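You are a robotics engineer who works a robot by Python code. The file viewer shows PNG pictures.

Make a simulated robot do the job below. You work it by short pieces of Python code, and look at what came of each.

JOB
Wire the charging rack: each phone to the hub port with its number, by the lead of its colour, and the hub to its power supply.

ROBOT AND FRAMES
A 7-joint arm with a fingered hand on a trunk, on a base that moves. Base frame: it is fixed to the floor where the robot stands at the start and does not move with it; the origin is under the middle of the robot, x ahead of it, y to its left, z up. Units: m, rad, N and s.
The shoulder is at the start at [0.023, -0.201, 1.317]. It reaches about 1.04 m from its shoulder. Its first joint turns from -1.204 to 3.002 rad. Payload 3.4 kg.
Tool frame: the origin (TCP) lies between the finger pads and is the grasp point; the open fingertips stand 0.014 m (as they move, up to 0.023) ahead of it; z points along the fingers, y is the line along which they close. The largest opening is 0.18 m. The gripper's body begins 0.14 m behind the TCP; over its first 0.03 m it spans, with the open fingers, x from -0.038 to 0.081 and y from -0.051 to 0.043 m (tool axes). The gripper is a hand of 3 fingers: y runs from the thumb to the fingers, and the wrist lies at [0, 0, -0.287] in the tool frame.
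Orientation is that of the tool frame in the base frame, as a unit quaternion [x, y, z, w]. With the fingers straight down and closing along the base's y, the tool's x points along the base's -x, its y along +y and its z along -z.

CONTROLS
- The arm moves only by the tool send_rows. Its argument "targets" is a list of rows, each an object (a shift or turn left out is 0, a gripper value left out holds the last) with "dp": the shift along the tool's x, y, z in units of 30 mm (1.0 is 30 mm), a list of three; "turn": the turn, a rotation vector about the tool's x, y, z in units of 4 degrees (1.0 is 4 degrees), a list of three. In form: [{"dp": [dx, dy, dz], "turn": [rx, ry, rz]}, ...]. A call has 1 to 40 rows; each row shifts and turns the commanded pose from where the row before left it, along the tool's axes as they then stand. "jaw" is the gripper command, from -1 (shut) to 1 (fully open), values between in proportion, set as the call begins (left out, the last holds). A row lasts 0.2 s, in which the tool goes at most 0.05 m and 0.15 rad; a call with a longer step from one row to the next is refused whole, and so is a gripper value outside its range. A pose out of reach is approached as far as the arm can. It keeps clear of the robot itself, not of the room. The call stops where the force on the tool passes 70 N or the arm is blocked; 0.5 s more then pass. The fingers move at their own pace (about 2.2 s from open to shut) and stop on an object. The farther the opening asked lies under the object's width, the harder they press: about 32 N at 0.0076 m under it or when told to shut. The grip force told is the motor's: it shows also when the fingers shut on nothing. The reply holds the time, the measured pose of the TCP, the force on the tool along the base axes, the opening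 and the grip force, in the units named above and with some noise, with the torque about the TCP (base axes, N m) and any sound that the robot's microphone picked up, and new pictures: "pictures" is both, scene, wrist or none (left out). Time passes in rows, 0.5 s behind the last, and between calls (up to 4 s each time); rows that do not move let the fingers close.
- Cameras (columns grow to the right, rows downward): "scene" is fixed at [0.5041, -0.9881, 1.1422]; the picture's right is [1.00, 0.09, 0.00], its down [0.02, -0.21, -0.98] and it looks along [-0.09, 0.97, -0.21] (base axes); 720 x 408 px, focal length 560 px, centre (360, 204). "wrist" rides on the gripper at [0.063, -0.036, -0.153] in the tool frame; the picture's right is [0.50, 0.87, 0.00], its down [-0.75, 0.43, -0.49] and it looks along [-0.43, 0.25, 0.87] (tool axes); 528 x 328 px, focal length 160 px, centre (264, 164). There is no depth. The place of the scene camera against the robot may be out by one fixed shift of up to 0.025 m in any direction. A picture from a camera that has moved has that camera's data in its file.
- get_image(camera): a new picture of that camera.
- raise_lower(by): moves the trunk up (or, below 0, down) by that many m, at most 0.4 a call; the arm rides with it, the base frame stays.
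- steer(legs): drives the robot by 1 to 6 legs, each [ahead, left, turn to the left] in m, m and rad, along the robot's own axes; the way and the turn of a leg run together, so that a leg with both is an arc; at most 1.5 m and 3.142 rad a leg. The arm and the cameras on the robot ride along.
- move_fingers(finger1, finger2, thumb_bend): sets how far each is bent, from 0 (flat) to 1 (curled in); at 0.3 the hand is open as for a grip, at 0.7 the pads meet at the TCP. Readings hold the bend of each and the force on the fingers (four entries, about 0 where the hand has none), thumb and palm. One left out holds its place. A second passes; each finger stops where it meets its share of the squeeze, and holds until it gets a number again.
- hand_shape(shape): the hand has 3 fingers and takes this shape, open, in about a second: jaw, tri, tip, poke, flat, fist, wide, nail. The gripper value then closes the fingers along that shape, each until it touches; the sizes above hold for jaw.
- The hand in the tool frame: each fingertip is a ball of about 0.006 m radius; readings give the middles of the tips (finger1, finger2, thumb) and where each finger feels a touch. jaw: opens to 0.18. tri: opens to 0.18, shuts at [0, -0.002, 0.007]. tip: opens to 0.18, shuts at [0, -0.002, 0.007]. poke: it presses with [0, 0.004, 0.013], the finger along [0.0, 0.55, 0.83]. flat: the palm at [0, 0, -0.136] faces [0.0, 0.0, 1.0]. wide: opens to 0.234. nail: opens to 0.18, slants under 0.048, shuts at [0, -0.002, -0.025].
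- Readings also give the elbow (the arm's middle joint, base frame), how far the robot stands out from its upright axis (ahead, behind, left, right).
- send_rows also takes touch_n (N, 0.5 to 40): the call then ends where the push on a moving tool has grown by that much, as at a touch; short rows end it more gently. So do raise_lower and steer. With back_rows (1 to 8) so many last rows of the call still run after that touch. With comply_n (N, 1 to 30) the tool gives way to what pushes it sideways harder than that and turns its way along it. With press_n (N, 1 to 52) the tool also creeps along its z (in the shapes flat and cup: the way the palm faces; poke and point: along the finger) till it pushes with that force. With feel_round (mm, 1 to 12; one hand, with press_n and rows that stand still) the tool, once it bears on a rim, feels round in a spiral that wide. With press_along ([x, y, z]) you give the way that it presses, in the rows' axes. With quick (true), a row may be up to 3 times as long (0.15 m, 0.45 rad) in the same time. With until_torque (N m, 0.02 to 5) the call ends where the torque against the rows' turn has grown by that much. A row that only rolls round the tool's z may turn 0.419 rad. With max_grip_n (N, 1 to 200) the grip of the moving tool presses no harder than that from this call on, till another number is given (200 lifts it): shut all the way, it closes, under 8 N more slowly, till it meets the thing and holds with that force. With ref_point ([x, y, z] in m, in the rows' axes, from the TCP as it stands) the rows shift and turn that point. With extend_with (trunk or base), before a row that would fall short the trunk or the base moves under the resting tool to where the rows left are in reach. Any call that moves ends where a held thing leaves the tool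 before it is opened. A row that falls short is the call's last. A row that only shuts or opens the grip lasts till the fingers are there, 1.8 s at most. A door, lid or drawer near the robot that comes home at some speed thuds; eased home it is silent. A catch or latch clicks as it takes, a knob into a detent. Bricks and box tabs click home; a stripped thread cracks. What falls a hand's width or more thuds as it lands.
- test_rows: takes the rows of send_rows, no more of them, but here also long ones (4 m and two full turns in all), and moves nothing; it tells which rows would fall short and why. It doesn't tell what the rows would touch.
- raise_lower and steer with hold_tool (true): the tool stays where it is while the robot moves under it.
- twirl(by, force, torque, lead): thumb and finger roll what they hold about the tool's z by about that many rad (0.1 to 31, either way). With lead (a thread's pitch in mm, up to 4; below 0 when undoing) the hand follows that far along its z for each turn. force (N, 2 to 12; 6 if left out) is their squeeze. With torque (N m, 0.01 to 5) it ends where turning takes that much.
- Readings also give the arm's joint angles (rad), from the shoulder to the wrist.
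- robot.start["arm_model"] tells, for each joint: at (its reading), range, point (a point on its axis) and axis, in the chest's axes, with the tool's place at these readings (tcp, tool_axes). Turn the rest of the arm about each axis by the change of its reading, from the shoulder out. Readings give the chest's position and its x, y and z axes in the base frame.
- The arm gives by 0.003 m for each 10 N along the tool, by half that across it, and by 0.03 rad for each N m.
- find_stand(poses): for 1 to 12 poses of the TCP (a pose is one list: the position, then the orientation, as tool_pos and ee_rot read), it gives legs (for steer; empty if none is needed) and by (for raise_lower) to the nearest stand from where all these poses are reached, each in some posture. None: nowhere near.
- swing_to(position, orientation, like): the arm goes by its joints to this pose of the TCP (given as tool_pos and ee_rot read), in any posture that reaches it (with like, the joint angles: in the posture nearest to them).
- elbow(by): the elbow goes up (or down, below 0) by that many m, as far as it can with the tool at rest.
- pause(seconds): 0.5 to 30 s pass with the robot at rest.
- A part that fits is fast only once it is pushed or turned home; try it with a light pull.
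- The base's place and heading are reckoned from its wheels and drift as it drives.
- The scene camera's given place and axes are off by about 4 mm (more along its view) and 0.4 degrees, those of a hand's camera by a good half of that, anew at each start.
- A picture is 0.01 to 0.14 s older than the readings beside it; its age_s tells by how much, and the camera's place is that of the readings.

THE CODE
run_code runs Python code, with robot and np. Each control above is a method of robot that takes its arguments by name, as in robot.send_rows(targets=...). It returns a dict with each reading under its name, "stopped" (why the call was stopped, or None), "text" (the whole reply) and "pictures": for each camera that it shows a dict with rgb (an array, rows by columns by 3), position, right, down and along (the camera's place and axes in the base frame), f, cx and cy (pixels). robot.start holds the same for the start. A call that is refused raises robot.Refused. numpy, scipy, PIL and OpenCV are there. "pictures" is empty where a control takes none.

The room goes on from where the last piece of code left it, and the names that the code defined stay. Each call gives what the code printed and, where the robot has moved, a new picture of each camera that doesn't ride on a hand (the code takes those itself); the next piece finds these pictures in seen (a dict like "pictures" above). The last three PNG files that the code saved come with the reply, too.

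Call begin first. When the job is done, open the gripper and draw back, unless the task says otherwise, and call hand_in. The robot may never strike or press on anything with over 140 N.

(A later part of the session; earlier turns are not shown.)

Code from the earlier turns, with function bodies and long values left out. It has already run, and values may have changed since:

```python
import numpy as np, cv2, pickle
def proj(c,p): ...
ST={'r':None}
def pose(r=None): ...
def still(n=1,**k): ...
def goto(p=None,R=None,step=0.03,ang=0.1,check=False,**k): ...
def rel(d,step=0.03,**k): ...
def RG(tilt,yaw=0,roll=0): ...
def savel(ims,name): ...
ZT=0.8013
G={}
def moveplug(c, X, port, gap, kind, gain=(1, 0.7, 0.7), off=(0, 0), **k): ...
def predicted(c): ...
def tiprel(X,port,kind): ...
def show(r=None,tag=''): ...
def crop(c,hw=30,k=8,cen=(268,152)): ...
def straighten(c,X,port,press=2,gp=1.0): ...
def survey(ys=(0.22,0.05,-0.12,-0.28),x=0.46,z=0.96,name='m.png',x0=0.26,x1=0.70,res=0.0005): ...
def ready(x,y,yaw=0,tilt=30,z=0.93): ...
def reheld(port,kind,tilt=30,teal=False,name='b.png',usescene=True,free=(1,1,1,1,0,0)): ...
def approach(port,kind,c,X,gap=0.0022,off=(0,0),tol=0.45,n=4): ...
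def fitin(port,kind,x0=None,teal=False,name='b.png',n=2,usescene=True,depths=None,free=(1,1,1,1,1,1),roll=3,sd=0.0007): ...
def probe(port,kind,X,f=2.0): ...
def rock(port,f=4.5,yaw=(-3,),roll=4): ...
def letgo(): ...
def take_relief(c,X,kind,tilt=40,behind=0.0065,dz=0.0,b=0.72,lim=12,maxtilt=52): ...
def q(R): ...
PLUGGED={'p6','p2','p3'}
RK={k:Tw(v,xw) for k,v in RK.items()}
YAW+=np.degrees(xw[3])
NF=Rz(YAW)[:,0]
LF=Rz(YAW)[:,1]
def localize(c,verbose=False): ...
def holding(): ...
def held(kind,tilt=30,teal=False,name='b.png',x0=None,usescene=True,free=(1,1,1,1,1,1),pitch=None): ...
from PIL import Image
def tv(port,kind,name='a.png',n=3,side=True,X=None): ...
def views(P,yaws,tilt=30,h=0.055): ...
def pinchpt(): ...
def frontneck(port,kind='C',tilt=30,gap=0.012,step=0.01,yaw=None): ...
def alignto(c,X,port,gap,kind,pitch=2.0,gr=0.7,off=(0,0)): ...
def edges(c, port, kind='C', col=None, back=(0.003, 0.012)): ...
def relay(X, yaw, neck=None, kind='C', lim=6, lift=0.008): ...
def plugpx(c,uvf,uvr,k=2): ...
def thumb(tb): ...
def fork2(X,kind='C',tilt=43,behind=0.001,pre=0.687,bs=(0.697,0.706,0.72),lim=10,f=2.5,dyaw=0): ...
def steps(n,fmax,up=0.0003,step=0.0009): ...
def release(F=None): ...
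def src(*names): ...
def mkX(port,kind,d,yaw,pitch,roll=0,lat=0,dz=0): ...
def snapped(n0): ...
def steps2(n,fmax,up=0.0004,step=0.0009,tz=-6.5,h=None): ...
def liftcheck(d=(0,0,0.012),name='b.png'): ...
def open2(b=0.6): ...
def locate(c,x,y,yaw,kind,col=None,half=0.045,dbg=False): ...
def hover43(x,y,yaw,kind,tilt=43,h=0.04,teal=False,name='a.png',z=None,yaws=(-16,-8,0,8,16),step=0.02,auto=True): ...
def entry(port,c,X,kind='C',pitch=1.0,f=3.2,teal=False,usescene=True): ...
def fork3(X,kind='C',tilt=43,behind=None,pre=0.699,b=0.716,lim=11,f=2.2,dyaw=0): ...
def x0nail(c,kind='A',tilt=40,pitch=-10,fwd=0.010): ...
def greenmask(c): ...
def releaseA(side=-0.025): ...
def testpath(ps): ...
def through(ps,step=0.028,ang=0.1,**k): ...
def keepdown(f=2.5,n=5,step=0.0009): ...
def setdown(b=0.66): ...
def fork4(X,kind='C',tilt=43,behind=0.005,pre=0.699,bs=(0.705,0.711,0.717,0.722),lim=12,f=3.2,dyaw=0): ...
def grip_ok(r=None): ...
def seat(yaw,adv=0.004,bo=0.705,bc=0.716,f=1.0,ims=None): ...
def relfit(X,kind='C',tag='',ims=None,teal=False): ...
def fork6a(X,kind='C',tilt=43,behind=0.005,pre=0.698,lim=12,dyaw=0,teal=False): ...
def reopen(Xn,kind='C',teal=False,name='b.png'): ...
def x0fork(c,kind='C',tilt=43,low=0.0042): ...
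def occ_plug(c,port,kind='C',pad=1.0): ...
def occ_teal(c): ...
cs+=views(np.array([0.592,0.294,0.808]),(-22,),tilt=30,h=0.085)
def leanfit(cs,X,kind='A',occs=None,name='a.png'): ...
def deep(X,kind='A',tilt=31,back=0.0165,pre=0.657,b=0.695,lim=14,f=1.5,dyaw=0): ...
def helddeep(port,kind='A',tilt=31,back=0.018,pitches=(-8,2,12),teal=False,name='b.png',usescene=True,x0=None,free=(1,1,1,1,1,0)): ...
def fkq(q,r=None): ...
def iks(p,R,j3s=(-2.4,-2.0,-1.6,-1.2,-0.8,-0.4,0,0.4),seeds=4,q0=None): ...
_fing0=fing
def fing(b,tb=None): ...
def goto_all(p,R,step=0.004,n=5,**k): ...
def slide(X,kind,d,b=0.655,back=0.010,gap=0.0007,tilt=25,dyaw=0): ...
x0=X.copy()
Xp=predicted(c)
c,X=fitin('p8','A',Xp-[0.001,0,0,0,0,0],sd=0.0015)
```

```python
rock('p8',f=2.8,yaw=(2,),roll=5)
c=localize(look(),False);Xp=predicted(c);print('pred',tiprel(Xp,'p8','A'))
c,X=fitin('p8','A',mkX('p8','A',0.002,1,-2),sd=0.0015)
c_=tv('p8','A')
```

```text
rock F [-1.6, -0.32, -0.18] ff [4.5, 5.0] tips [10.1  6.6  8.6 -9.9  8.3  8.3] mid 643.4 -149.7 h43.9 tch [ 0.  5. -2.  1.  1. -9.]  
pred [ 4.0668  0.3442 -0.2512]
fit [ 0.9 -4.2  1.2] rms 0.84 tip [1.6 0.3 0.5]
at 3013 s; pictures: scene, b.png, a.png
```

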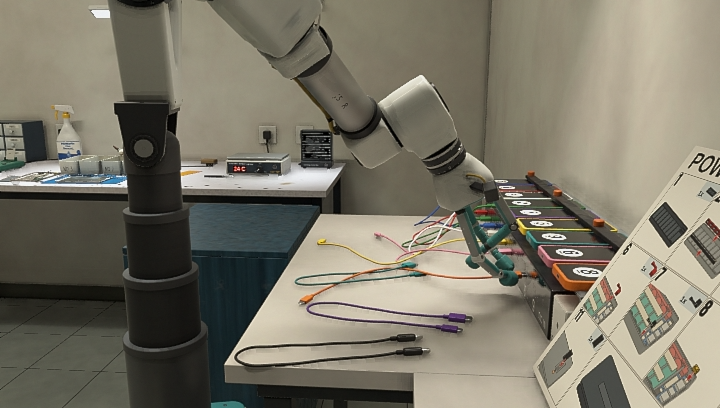

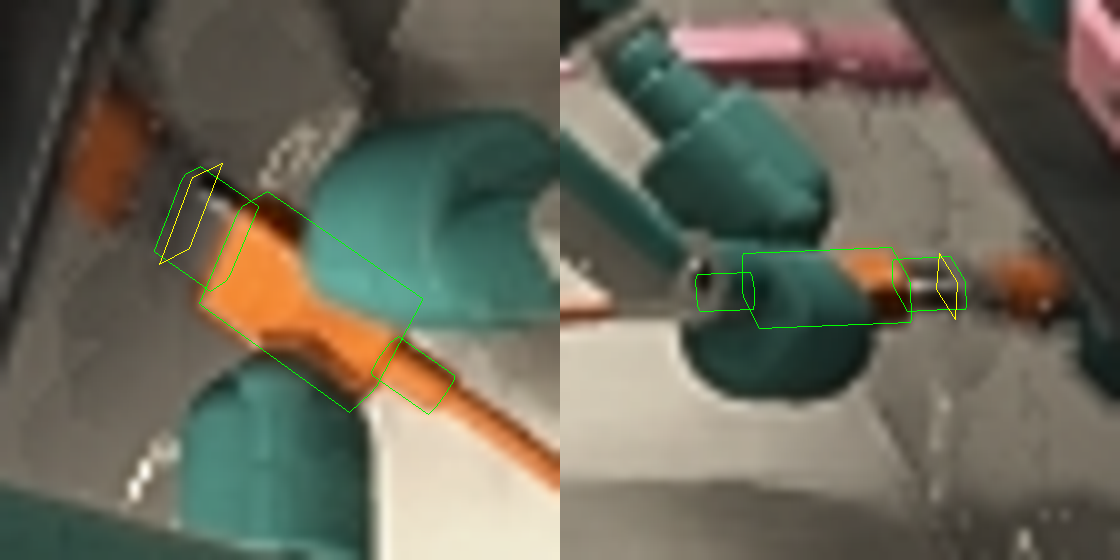

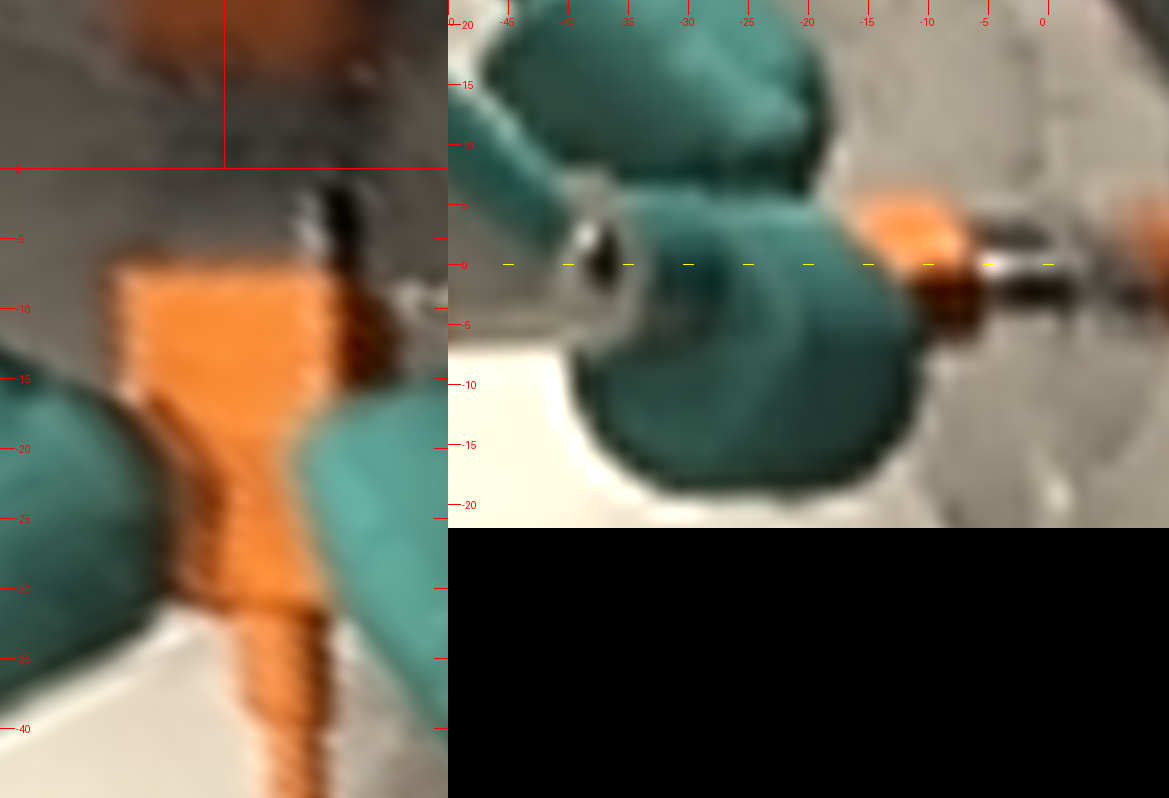

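```python
letgo()
goto(pose()[0]+[0,0.002,0.0],RG(35,YAW),step=0.005,ang=0.06);still(1)
c,X=fitin('p8','A',mkX('p8','A',0.0016,1,-8),depths=np.arange(0.0005,0.003,0.0005))
c_=tv('p8','A')
```

```text
fit [-1.4 -4.9 -0.3] rms 0.49 tip [ 1.3  0.3 -0. ]
at 3020 s; pictures: scene, b.png, a.png
```

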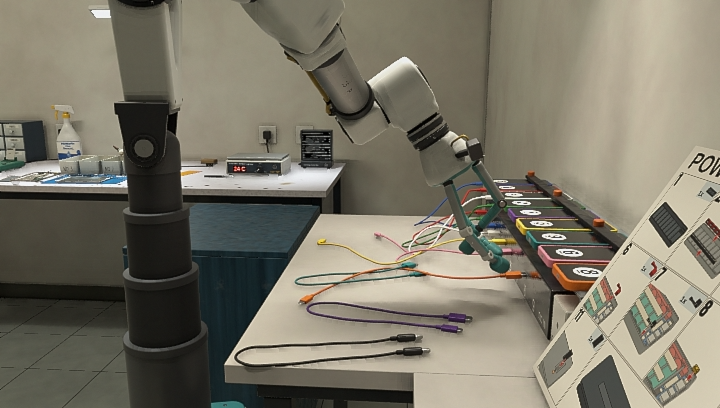

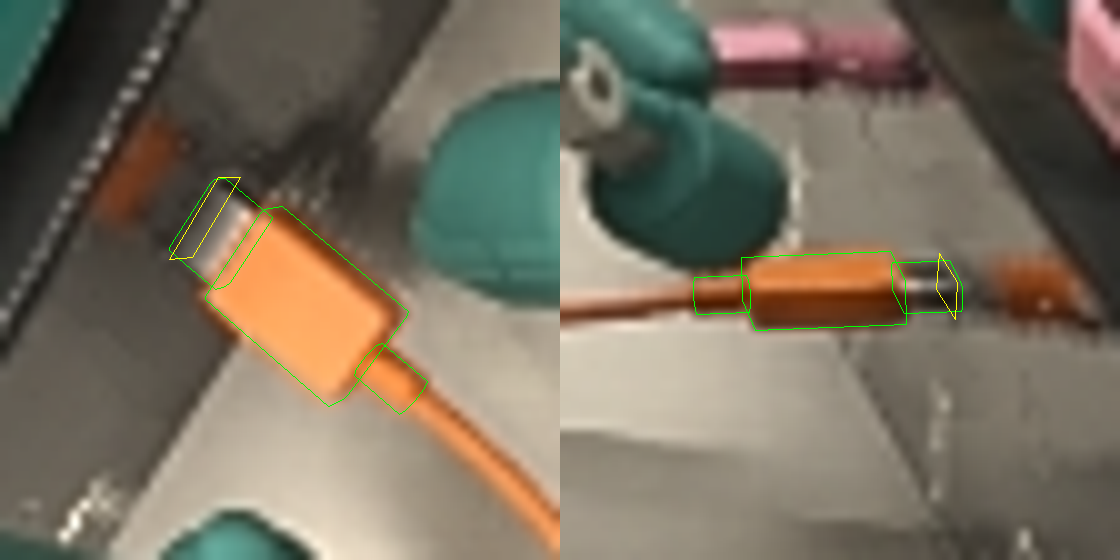

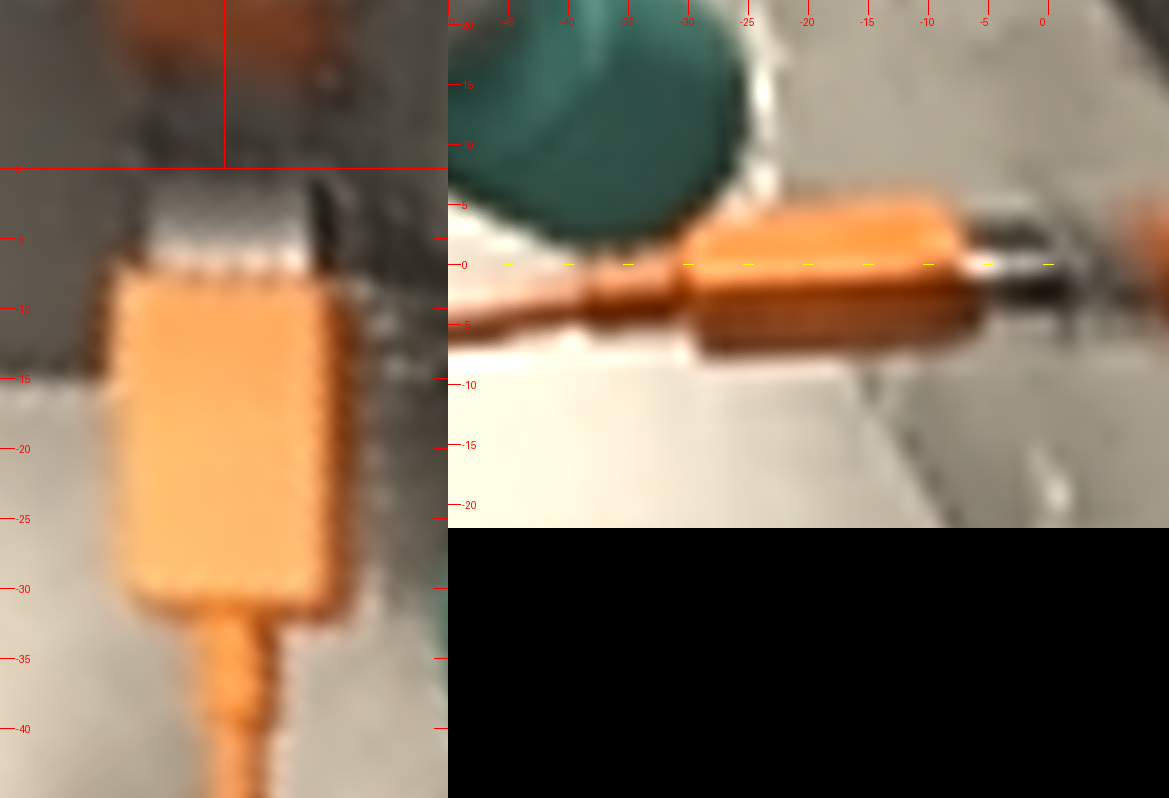

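```python
c2=take_relief(c,X,'A',tilt=41,dz=-0.001,maxtilt=57)
c,X=fitin('p8','A',X)
```

```text
relief F [-1.72, -0.39, 0.12] ff [5.9, 6.2] tips [ 6.4  3.8  6.3 -6.9  4.4  5.5] mid 629.4 -147.3 h35.6 tch [ 1.  2. -2.  2. -3. -2.]  
fit [-0.9 -5.3 -0.1] rms 0.48 tip [1.1 0.4 0.1]
at 3026 s; pictures: scene, b.png
```

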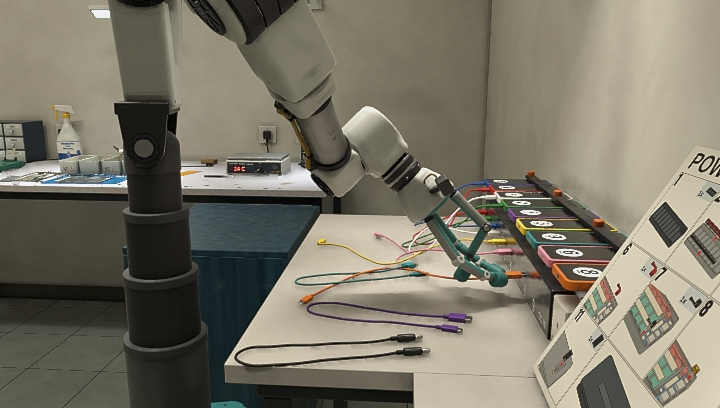

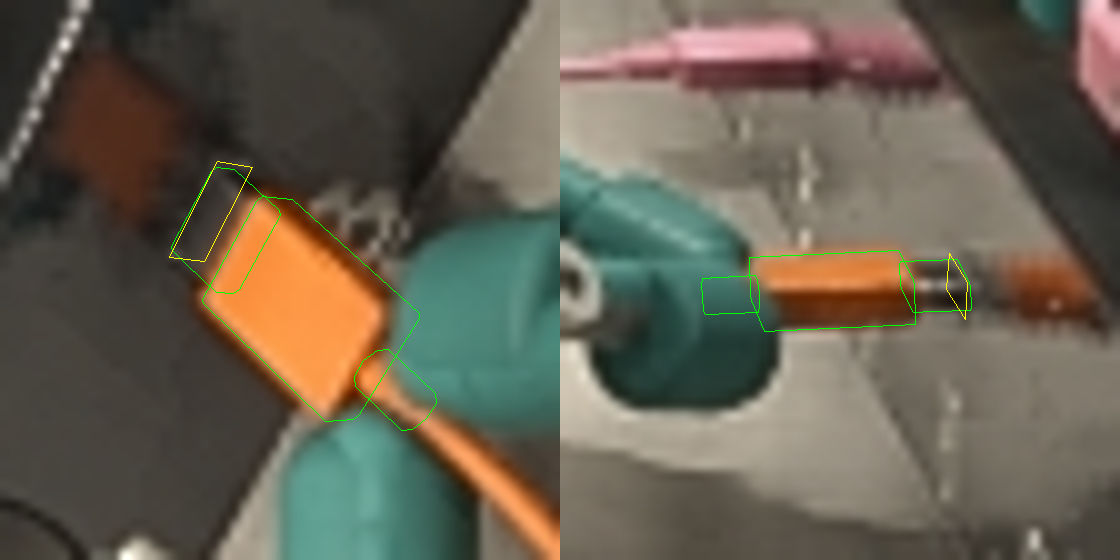

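```python
straighten(c,X,'p8',press=2.5)
steps2(9,7.5,up=0.0003,h=RK['p8'][2]+0.0004,step=0.001)
c_=tv('p8','A')
```

```text
straight F [-0.22, 0.12, -0.23] ff [5.6, 5.9] tips [ 6.4  3.8  6.3 -6.9  4.4  5.5] mid 629.3 -147.8 h39.2 tch [ 0.  2. -2.  2. -4. -1.]  
q0 F [-2.26, -0.32, -0.67] ff [6.5, 6.3] tips [ 6.4  3.8  6.3 -7.   4.6  5.6] mid 630.1 -148.8 h41.8 tch [ 1.  2. -1.  2. -3. -1.]  
q1 F [-3.16, 0.2, 0.4] ff [6.5, 7.0] tips [ 5.8  5.6  5.7 -7.   4.6  5.6] mid 629.0 -148.1 h39.1 tch [ 2.  2. -2.  2. -2. -3.]  
q2 F [-3.85, -0.25, -0.29] ff [6.9, 6.8] tips [ 5.8  5.6  5.7 -7.   6.5  6.1] mid 628.8 -147.7 h38.8 tch [ 3.  0. -3.  3. -3. -1.]  
q3 F [-4.17, -0.37, 0.27] ff [6.3, 6.7] tips [ 6.9  6.5  5.3 -6.4  5.4  5.8] mid 630.6 -149.4 h39.9 tch [ 2.  3. -3.  1. -2. -3.]  
q4 F [-5.1, 0.08, -0.39] ff [6.5, 7.0] tips [ 6.9  6.5  5.3 -6.1  6.9  6.4] mid 629.9 -147.5 h40.5 tch [ 3.  3. -3.  2. -2. -2.]  
q5 F [-5.44, -0.17, -0.38] ff [6.5, 6.9] tips [ 6.9  6.5  5.3 -6.1  6.9  6.4] mid 630.0 -147.5 h40.6 tch [ 3.  3. -2.  1. -2. -2.]  
q6 F [-6.46, 0.07, -0.43] ff [6.8, 7.3] tips [ 6.9  7.2  6.8 -6.1  6.9  6.4] mid 631.6 -148.3 h39.8 tch [ 2.  2. -1.  2. -2. -2.]  
q7 F [-7.06, 0.08, 0.0] ff [6.9, 7.4] tips [ 7.9  7.4  7.5 -6.   8.4  6. ] mid 632.5 -148.5 h38.7 tch [ 2.  2. -1.  4. -2. -1.]  
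q8 F [-6.83, -0.35, -0.16] ff [6.2, 5.7] tips [ 8.2  7.9  5.6 -6.   8.4  6. ] mid 632.6 -148.2 h40.5 tch [ 2.  4. -2.  3. -3. -2.]
at 3036 s; pictures: scene, a.png
```

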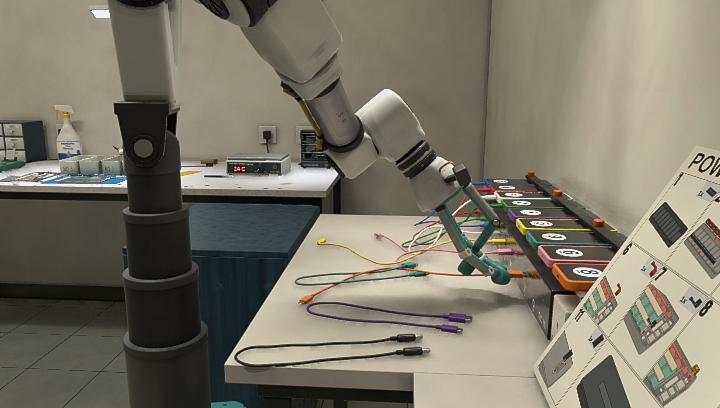

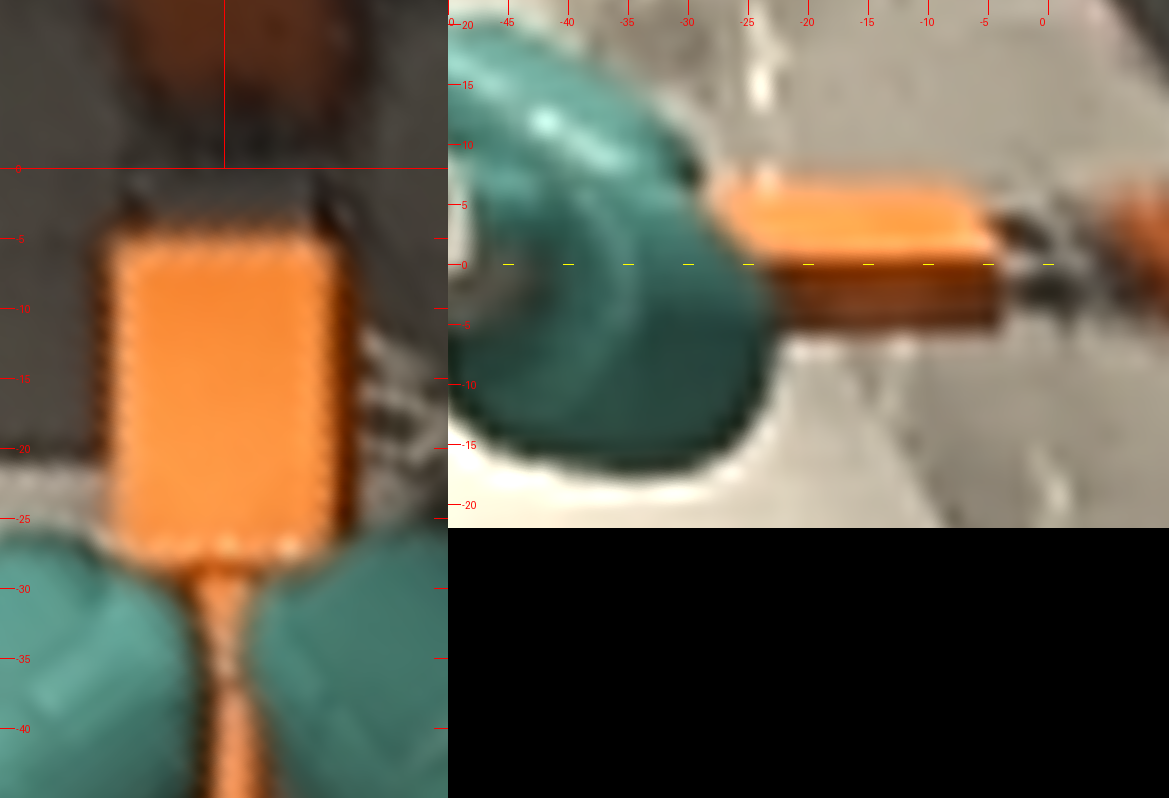

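```python
ok=steps2(16,13,up=0.0003,h=RK['p8'][2]-0.0003,step=0.001)
if ok: steps2(3,10.8)
c_=tv('p8','A')
```

```text
q0 F [-7.34, -0.3, -0.53] ff [6.3, 5.8] tips [ 8.3  8.7  4.9 -6.2  8.1  6.1] mid 632.8 -149.0 h40.1 tch [ 3.  3. -3.  2. -2. -2.]  
q1 F [-7.8, -0.21, -0.3] ff [6.7, 6.2] tips [ 8.1  9.1  7.3 -6.2  8.1  6.1] mid 632.9 -149.2 h39.7 tch [ 3.  2. -2.  2. -2. -1.]  
q2 F [-7.72, 0.41, -0.7] ff [6.4, 6.8] tips [ 8.1  9.1  7.3 -6.2  8.1  6.1] mid 633.5 -148.7 h38.6 tch [ 2.  2. -1.  2. -1. -3.]  
q3 F [-9.12, -0.03, -0.62] ff [7.1, 6.9] tips [ 8.1  9.1  7.3 -6.2  9.6  5.2] mid 633.5 -149.2 h39.4 tch [ 2.  2. -2.  4. -1. -4.]  
q4 F [-9.67, -0.15, -0.37] ff [7.4, 7.1] tips [ 7.8  9.9  6.  -6.2  9.6  5.2] mid 633.2 -148.9 h39.4 tch [ 3.  2. -2.  4. -2. -3.]  
q5 F [-10.92, 0.0, -0.35] ff [8.0, 8.2] tips [ 7.8  9.9  6.  -5.9 11.3  5.9] mid 633.7 -147.9 h38.1 tch [ 4.  2. -3.  4. -1. -2.]  
   >> heard: snap
q6 F [-8.67, 0.11, -0.32] ff [6.8, 6.7] tips [ 8.9 10.2  6.7 -6.  10.5  6.1] mid 637.1 -148.7 h39.7 tch [ 2.  3. -1.  3. -2. -1.]  
SNAP
q0 F [-8.4, 0.43, -0.55] ff [6.6, 7.3] tips [ 8.9 10.2  6.7 -6.  10.5  6.1] mid 638.5 -149.0 h39.6 tch [ 3.  3. -1.  4. -0. -1.]  
q1 F [-9.46, -0.07, -0.19] ff [8.2, 7.4] tips [ 8.9 10.2  6.7 -6.  10.5  6.1] mid 639.1 -149.0 h40.2 tch [ 3.  3. -2.  3. -1. -3.]  
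q2 F [-9.88, 0.02, -0.32] ff [8.3, 7.5] tips [ 8.9 10.2  6.7 -6.  10.5  6.1] mid 639.1 -148.9 h40.3 tch [ 3.  2. -2.  3. -1. -3.]
at 3046 s; pictures: scene, a.png
```

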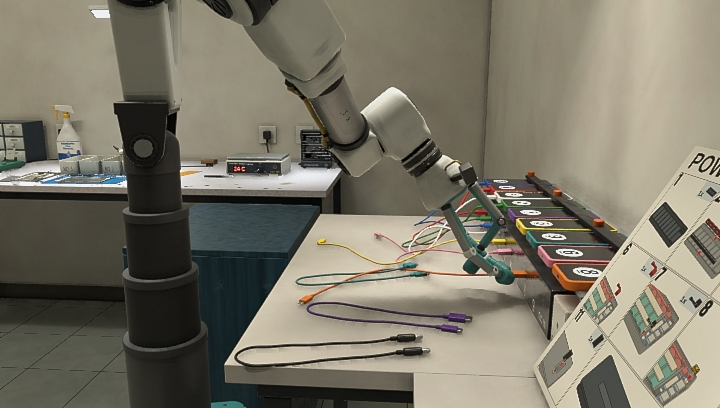

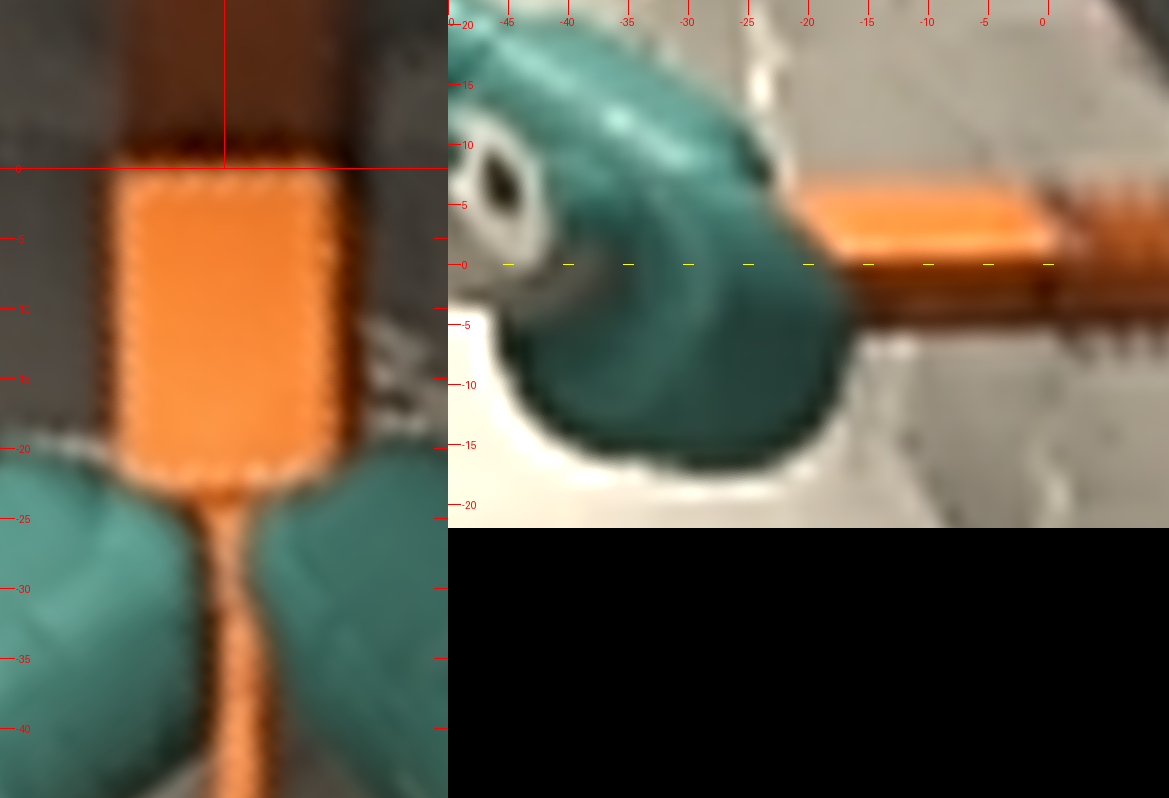

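```python
releaseA();PLUGGED.add('p8')
rel([-0.01,0,0.02],step=0.008);open2()
p=pose()[0];goto([RK['p6'][0]-0.045,RK['p6'][1]-0.006,RK['p6'][2]+0.036],RG(35,YAW),step=0.012);still(1)
G['col']='pink'
c,X=fitin('p6','A',mkX('p6','A',0.0086,YAW,0))
c_=tv('p6','A')
```

```text
eased F [-3.58, 0.29, -0.6] ff [5.4, 5.5] tips [ 6.7  7.6  6.  -7.   7.8  6. ] mid 637.4 -147.9 h40.8 tch [ 2.  2. -2.  2. -3. -2.]  
fit [ 0.7 -4.5  1.3] rms 0.48 tip [7.6 0.  0.5]
at 3055 s; pictures: scene, b.png, a.png
```

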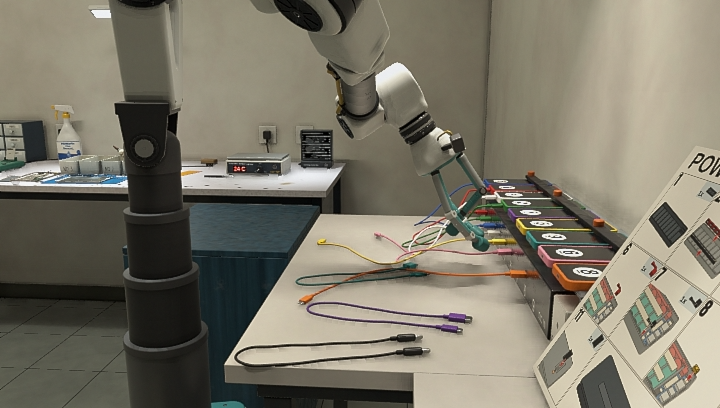

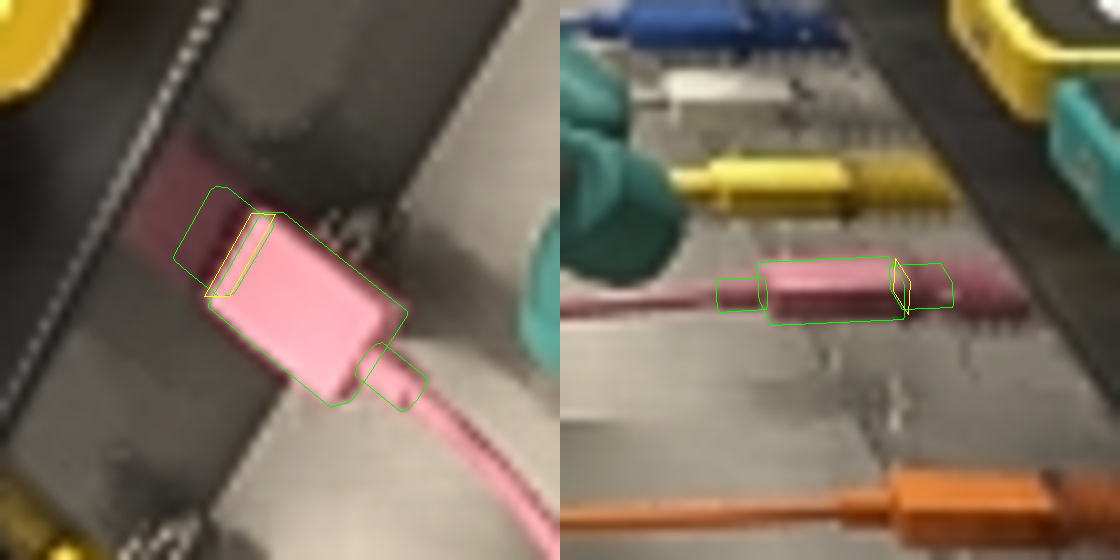

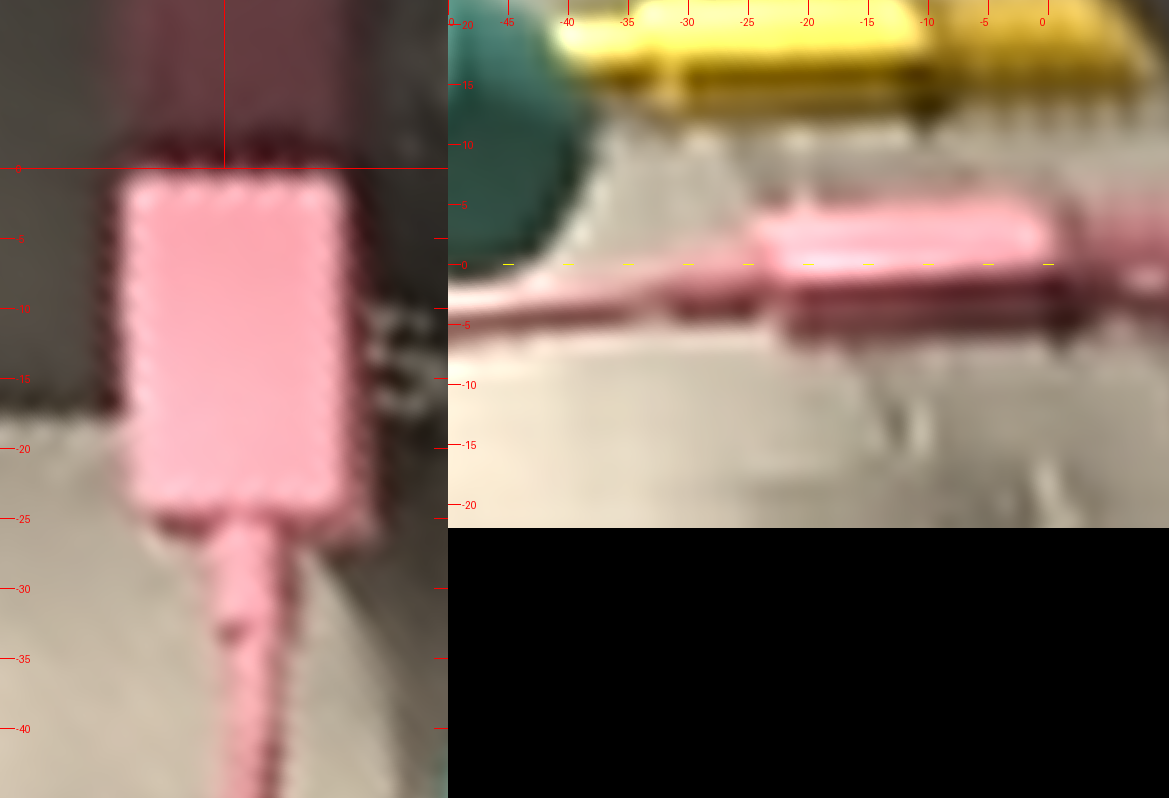

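```python
c2=take_relief(c,X,'A',tilt=41,dz=-0.001,maxtilt=57)
c,X=fitin('p6','A',X)
straighten(c,X,'p6',press=2.5)
ok=steps2(16,12.5,up=0.0003,h=RK['p6'][2],step=0.0011)
c_=tv('p6','A')
```

```text
relief F [-2.14, -0.05, 0.15] ff [5.2, 5.4] tips [ 6.9  3.6  6.7 -6.2  2.7  6.4] mid 634.1 -29.3 h38.3 tch [ 1.  4. -1.  1. -4. -2.]  
fit [ 1.  -3.2  2. ] rms 0.35 tip [7.6 0.1 0.4]
straight F [-2.23, 0.07, -0.01] ff [5.0, 5.3] tips [ 6.9  3.6  6.7 -6.2  2.7  6.4] mid 634.0 -29.0 h39.3 tch [ 1.  4. -0.  1. -4. -1.]  
q0 F [-3.14, 0.19, -0.45] ff [5.5, 5.6] tips [ 6.9  3.6  6.7 -5.8  4.3  6.3] mid 634.1 -29.4 h39.2 tch [ 0.  3. -1.  1. -4. -1.]  
q1 F [-4.04, -0.2, -0.18] ff [5.6, 5.7] tips [ 6.9  3.6  6.7 -5.8  4.3  6.3] mid 634.7 -28.5 h39.1 tch [ 1.  5. -1.  0. -4. -0.]  
q2 F [-5.64, 0.34, 0.2] ff [5.7, 6.8] tips [ 7.2  4.2  6.  -5.7  4.   6.8] mid 634.5 -29.5 h40.0 tch [-0.  5. -1.  1. -3. -1.]  
q3 F [-5.8, -0.08, 0.09] ff [5.2, 6.1] tips [ 8.2  4.5  6.4 -5.7  4.   6.8] mid 635.1 -29.4 h39.2 tch [ 3.  2. -2. -0. -2. -1.]  
q4 F [-7.31, -0.21, 0.22] ff [6.1, 5.7] tips [ 7.4  4.8  5.7 -6.   6.1  5.5] mid 634.0 -29.3 h41.2 tch [ 4.  1. -3.  3. -3. -3.]  
q5 F [-8.34, 0.02, 0.04] ff [6.5, 6.5] tips [ 7.4  4.8  5.7 -6.   6.1  5.5] mid 634.3 -29.4 h40.7 tch [ 4.  1. -3.  2. -2. -2.]  
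q6 F [-8.49, 0.26, 0.68] ff [6.5, 6.5] tips [ 7.4  4.8  5.7 -6.   6.1  5.5] mid 634.3 -29.4 h40.7 tch [ 4.  1. -3.  4. -2. -2.]  
q7 F [-10.14, 0.27, 0.56] ff [7.5, 6.3] tips [ 7.9  5.8  6.4 -5.6  6.8  5.5] mid 634.5 -30.5 h40.2 tch [ 5.  1. -3.  3. -2. -3.]  
q8 F [-10.17, 0.21, 1.15] ff [7.1, 6.4] tips [10.1  6.3  6.3 -6.1  8.7  5.6] mid 634.5 -28.2 h39.0 tch [ 5.  2. -3.  5. -0. -2.]  
q9 F [-10.25, 0.83, 0.49] ff [6.7, 7.1] tips [10.1  6.3  6.3 -6.1  8.7  5.6] mid 634.7 -28.3 h39.4 tch [ 4.  2. -4.  5. -1. -4.]  
q10 F [-11.78, 0.06, 0.59] ff [7.6, 7.4] tips [ 8.5  8.5  6.5 -5.9  9.8  5.7] mid 634.6 -28.7 h37.8 tch [ 5. -0. -2.  6. -1. -2.]  
q11 F [-12.8, 0.8, -0.24] ff [8.1, 7.7] tips [ 8.7  9.5  6.3 -5.8 10.5  7. ] mid 635.4 -29.3 h36.9 tch [ 6. -0. -2.  5. -0. -2.]
at 3075 s; pictures: scene, b.png, a.png
```

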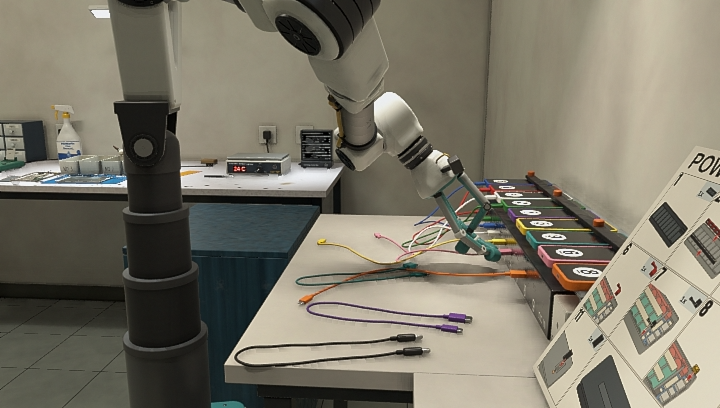

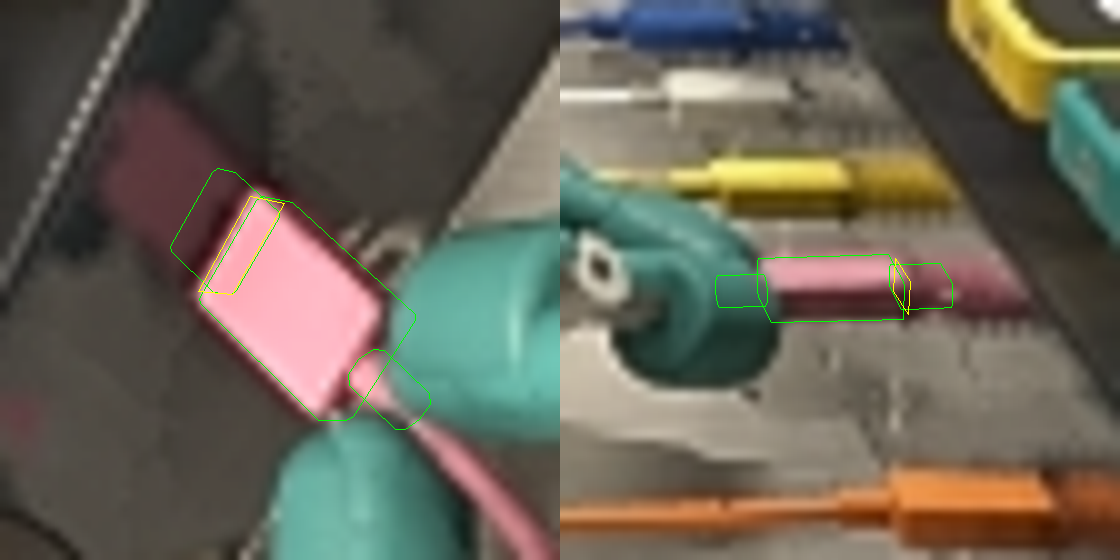

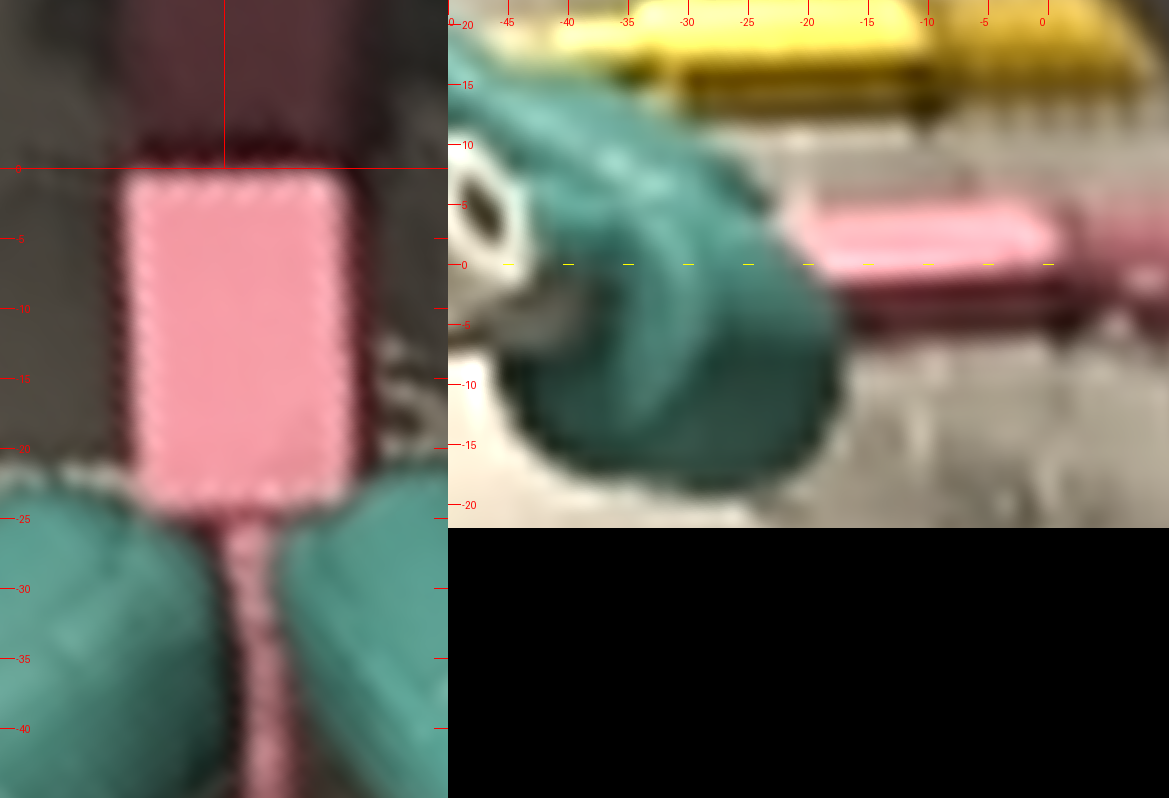

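```python
rel(-NF*0.001+LF*0.0012+[0,0,0.002],step=0.002);show(wait(),'lvl')
rel([0,0,0.0015],step=0.002);show(wait(),'lvl')
steps2(2,11.5,up=0.0004,h=RK['p6'][2]+0.001)
c_=tv('p6','A')
```

```text
lvl F [-10.72, -0.46, -1.01] ff [8.3, 6.4] tips [10.2  8.9  7.3 -5.8 10.5  7. ] mid 636.8 -29.4 h39.1 tch [ 3.  1. -3.  6. -1. -2.]  
lvl F [-10.18, 0.3, -1.74] ff [7.6, 6.7] tips [10.2  8.9  7.3 -5.8 10.5  7. ] mid 635.9 -29.0 h40.7 tch [ 4.  2. -3.  5. -1. -3.]  
q0 F [-12.06, -0.1, -0.83] ff [8.4, 7.3] tips [10.2  8.9  7.3 -5.8 10.5  7. ] mid 636.0 -29.0 h40.8 tch [ 4.  1. -2.  4. -1. -3.]
at 3078 s; pictures: scene, a.png
```

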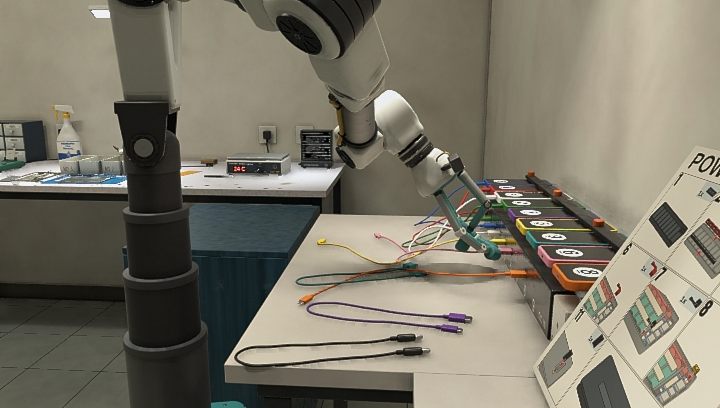

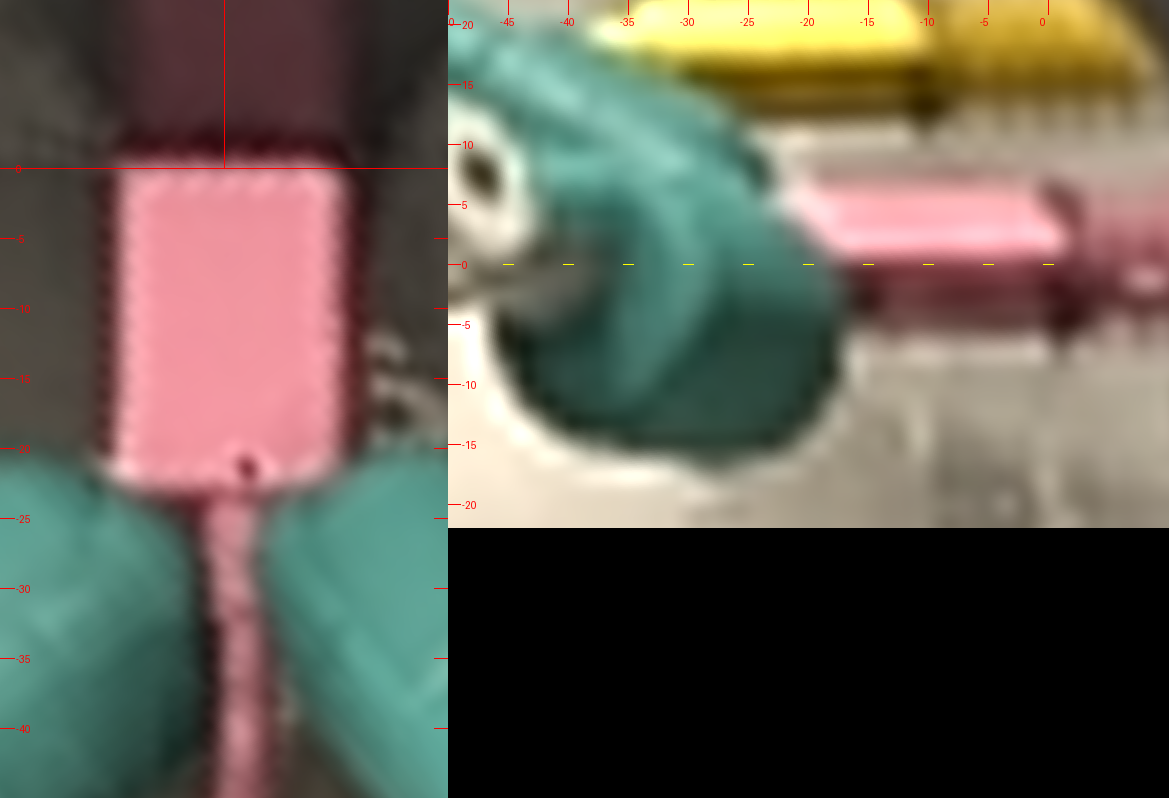

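```python
releaseA();rel([-0.02,0,0.03],step=0.01);rel([-0.05,0,0.07],step=0.02)
survey(ys=(0.12,-0.06,-0.24),x=0.47,z=1.0)
```

```text
eased F [-3.13, 1.05, -0.93] ff [4.3, 4.3] tips [ 9.   4.5  5.9 -6.4  5.9  5.6] mid 635.0 -27.8 h42.5 tch [ 4.  1. -4.  4. -2. -3.]
at 3098 s; pictures: scene, m.png
```

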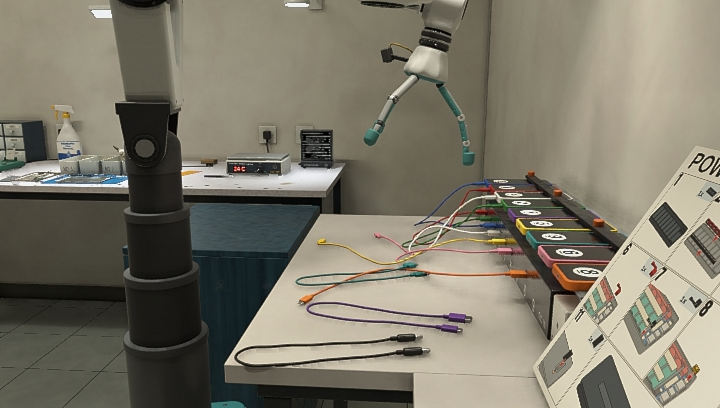

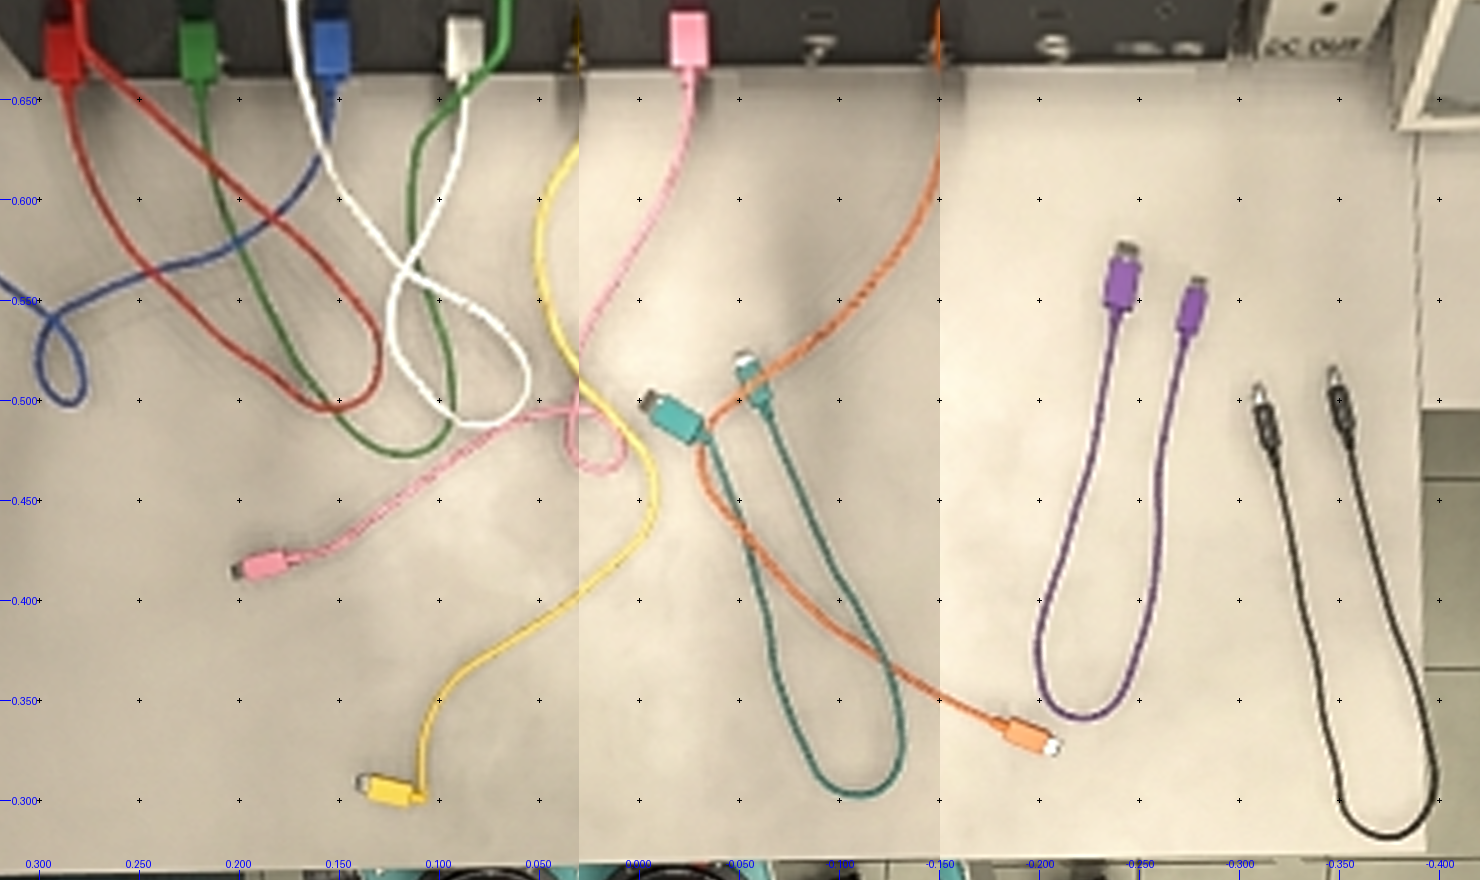

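```python
ready(0.47,-0.06,yaw=25,tilt=20,z=0.90)
G['col']='teal'
cs=views(np.array([0.49,-0.04,ZT+0.004]),[35,-20],tilt=20,h=0.05)
savel([crop(c_,70,5,cen=tuple(int(v) for v in proj(c_,np.array([[0.485,-0.035,ZT+0.004]]))[0])) for c_ in cs],'a.png')
Image.fromarray(cs[1]['rgb'].astype('uint8')).resize((1584,984),Image.LANCZOS).save('b.png')
```

```text
Traceback (most recent call last):
  File "code357", line 1, in <module>
    ready(0.47,-0.06,yaw=25,tilt=20,z=0.90)
    ~~~~~^^^^^^^^^^^^^^^^^^^^^^^^^^^^^^^^^^
TypeError: fing() got an unexpected keyword argument 't'. Did you mean 'tb'?
at 3101 s; pictures: scene
```

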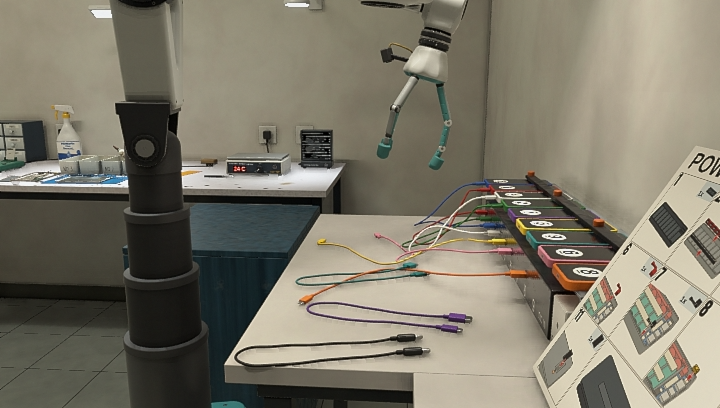

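```python
fing=_fing0
ready(0.47,-0.06,yaw=25,tilt=20,z=0.90);print(ST['r']['bend'])
G['col']='teal'
cs=views(np.array([0.49,-0.04,ZT+0.004]),[35,-20],tilt=20,h=0.05)
savel([crop(c_,70,5,cen=tuple(int(v) for v in proj(c_,np.array([[0.485,-0.035,ZT+0.004]]))[0])) for c_ in cs],'a.png')
Image.fromarray(cs[1]['rgb'].astype('uint8')).resize((1584,984),Image.LANCZOS).save('b.png')
```

```text
[0.6, 0.6, 1.0]
at 3115 s; pictures: scene, a.png, b.png
```

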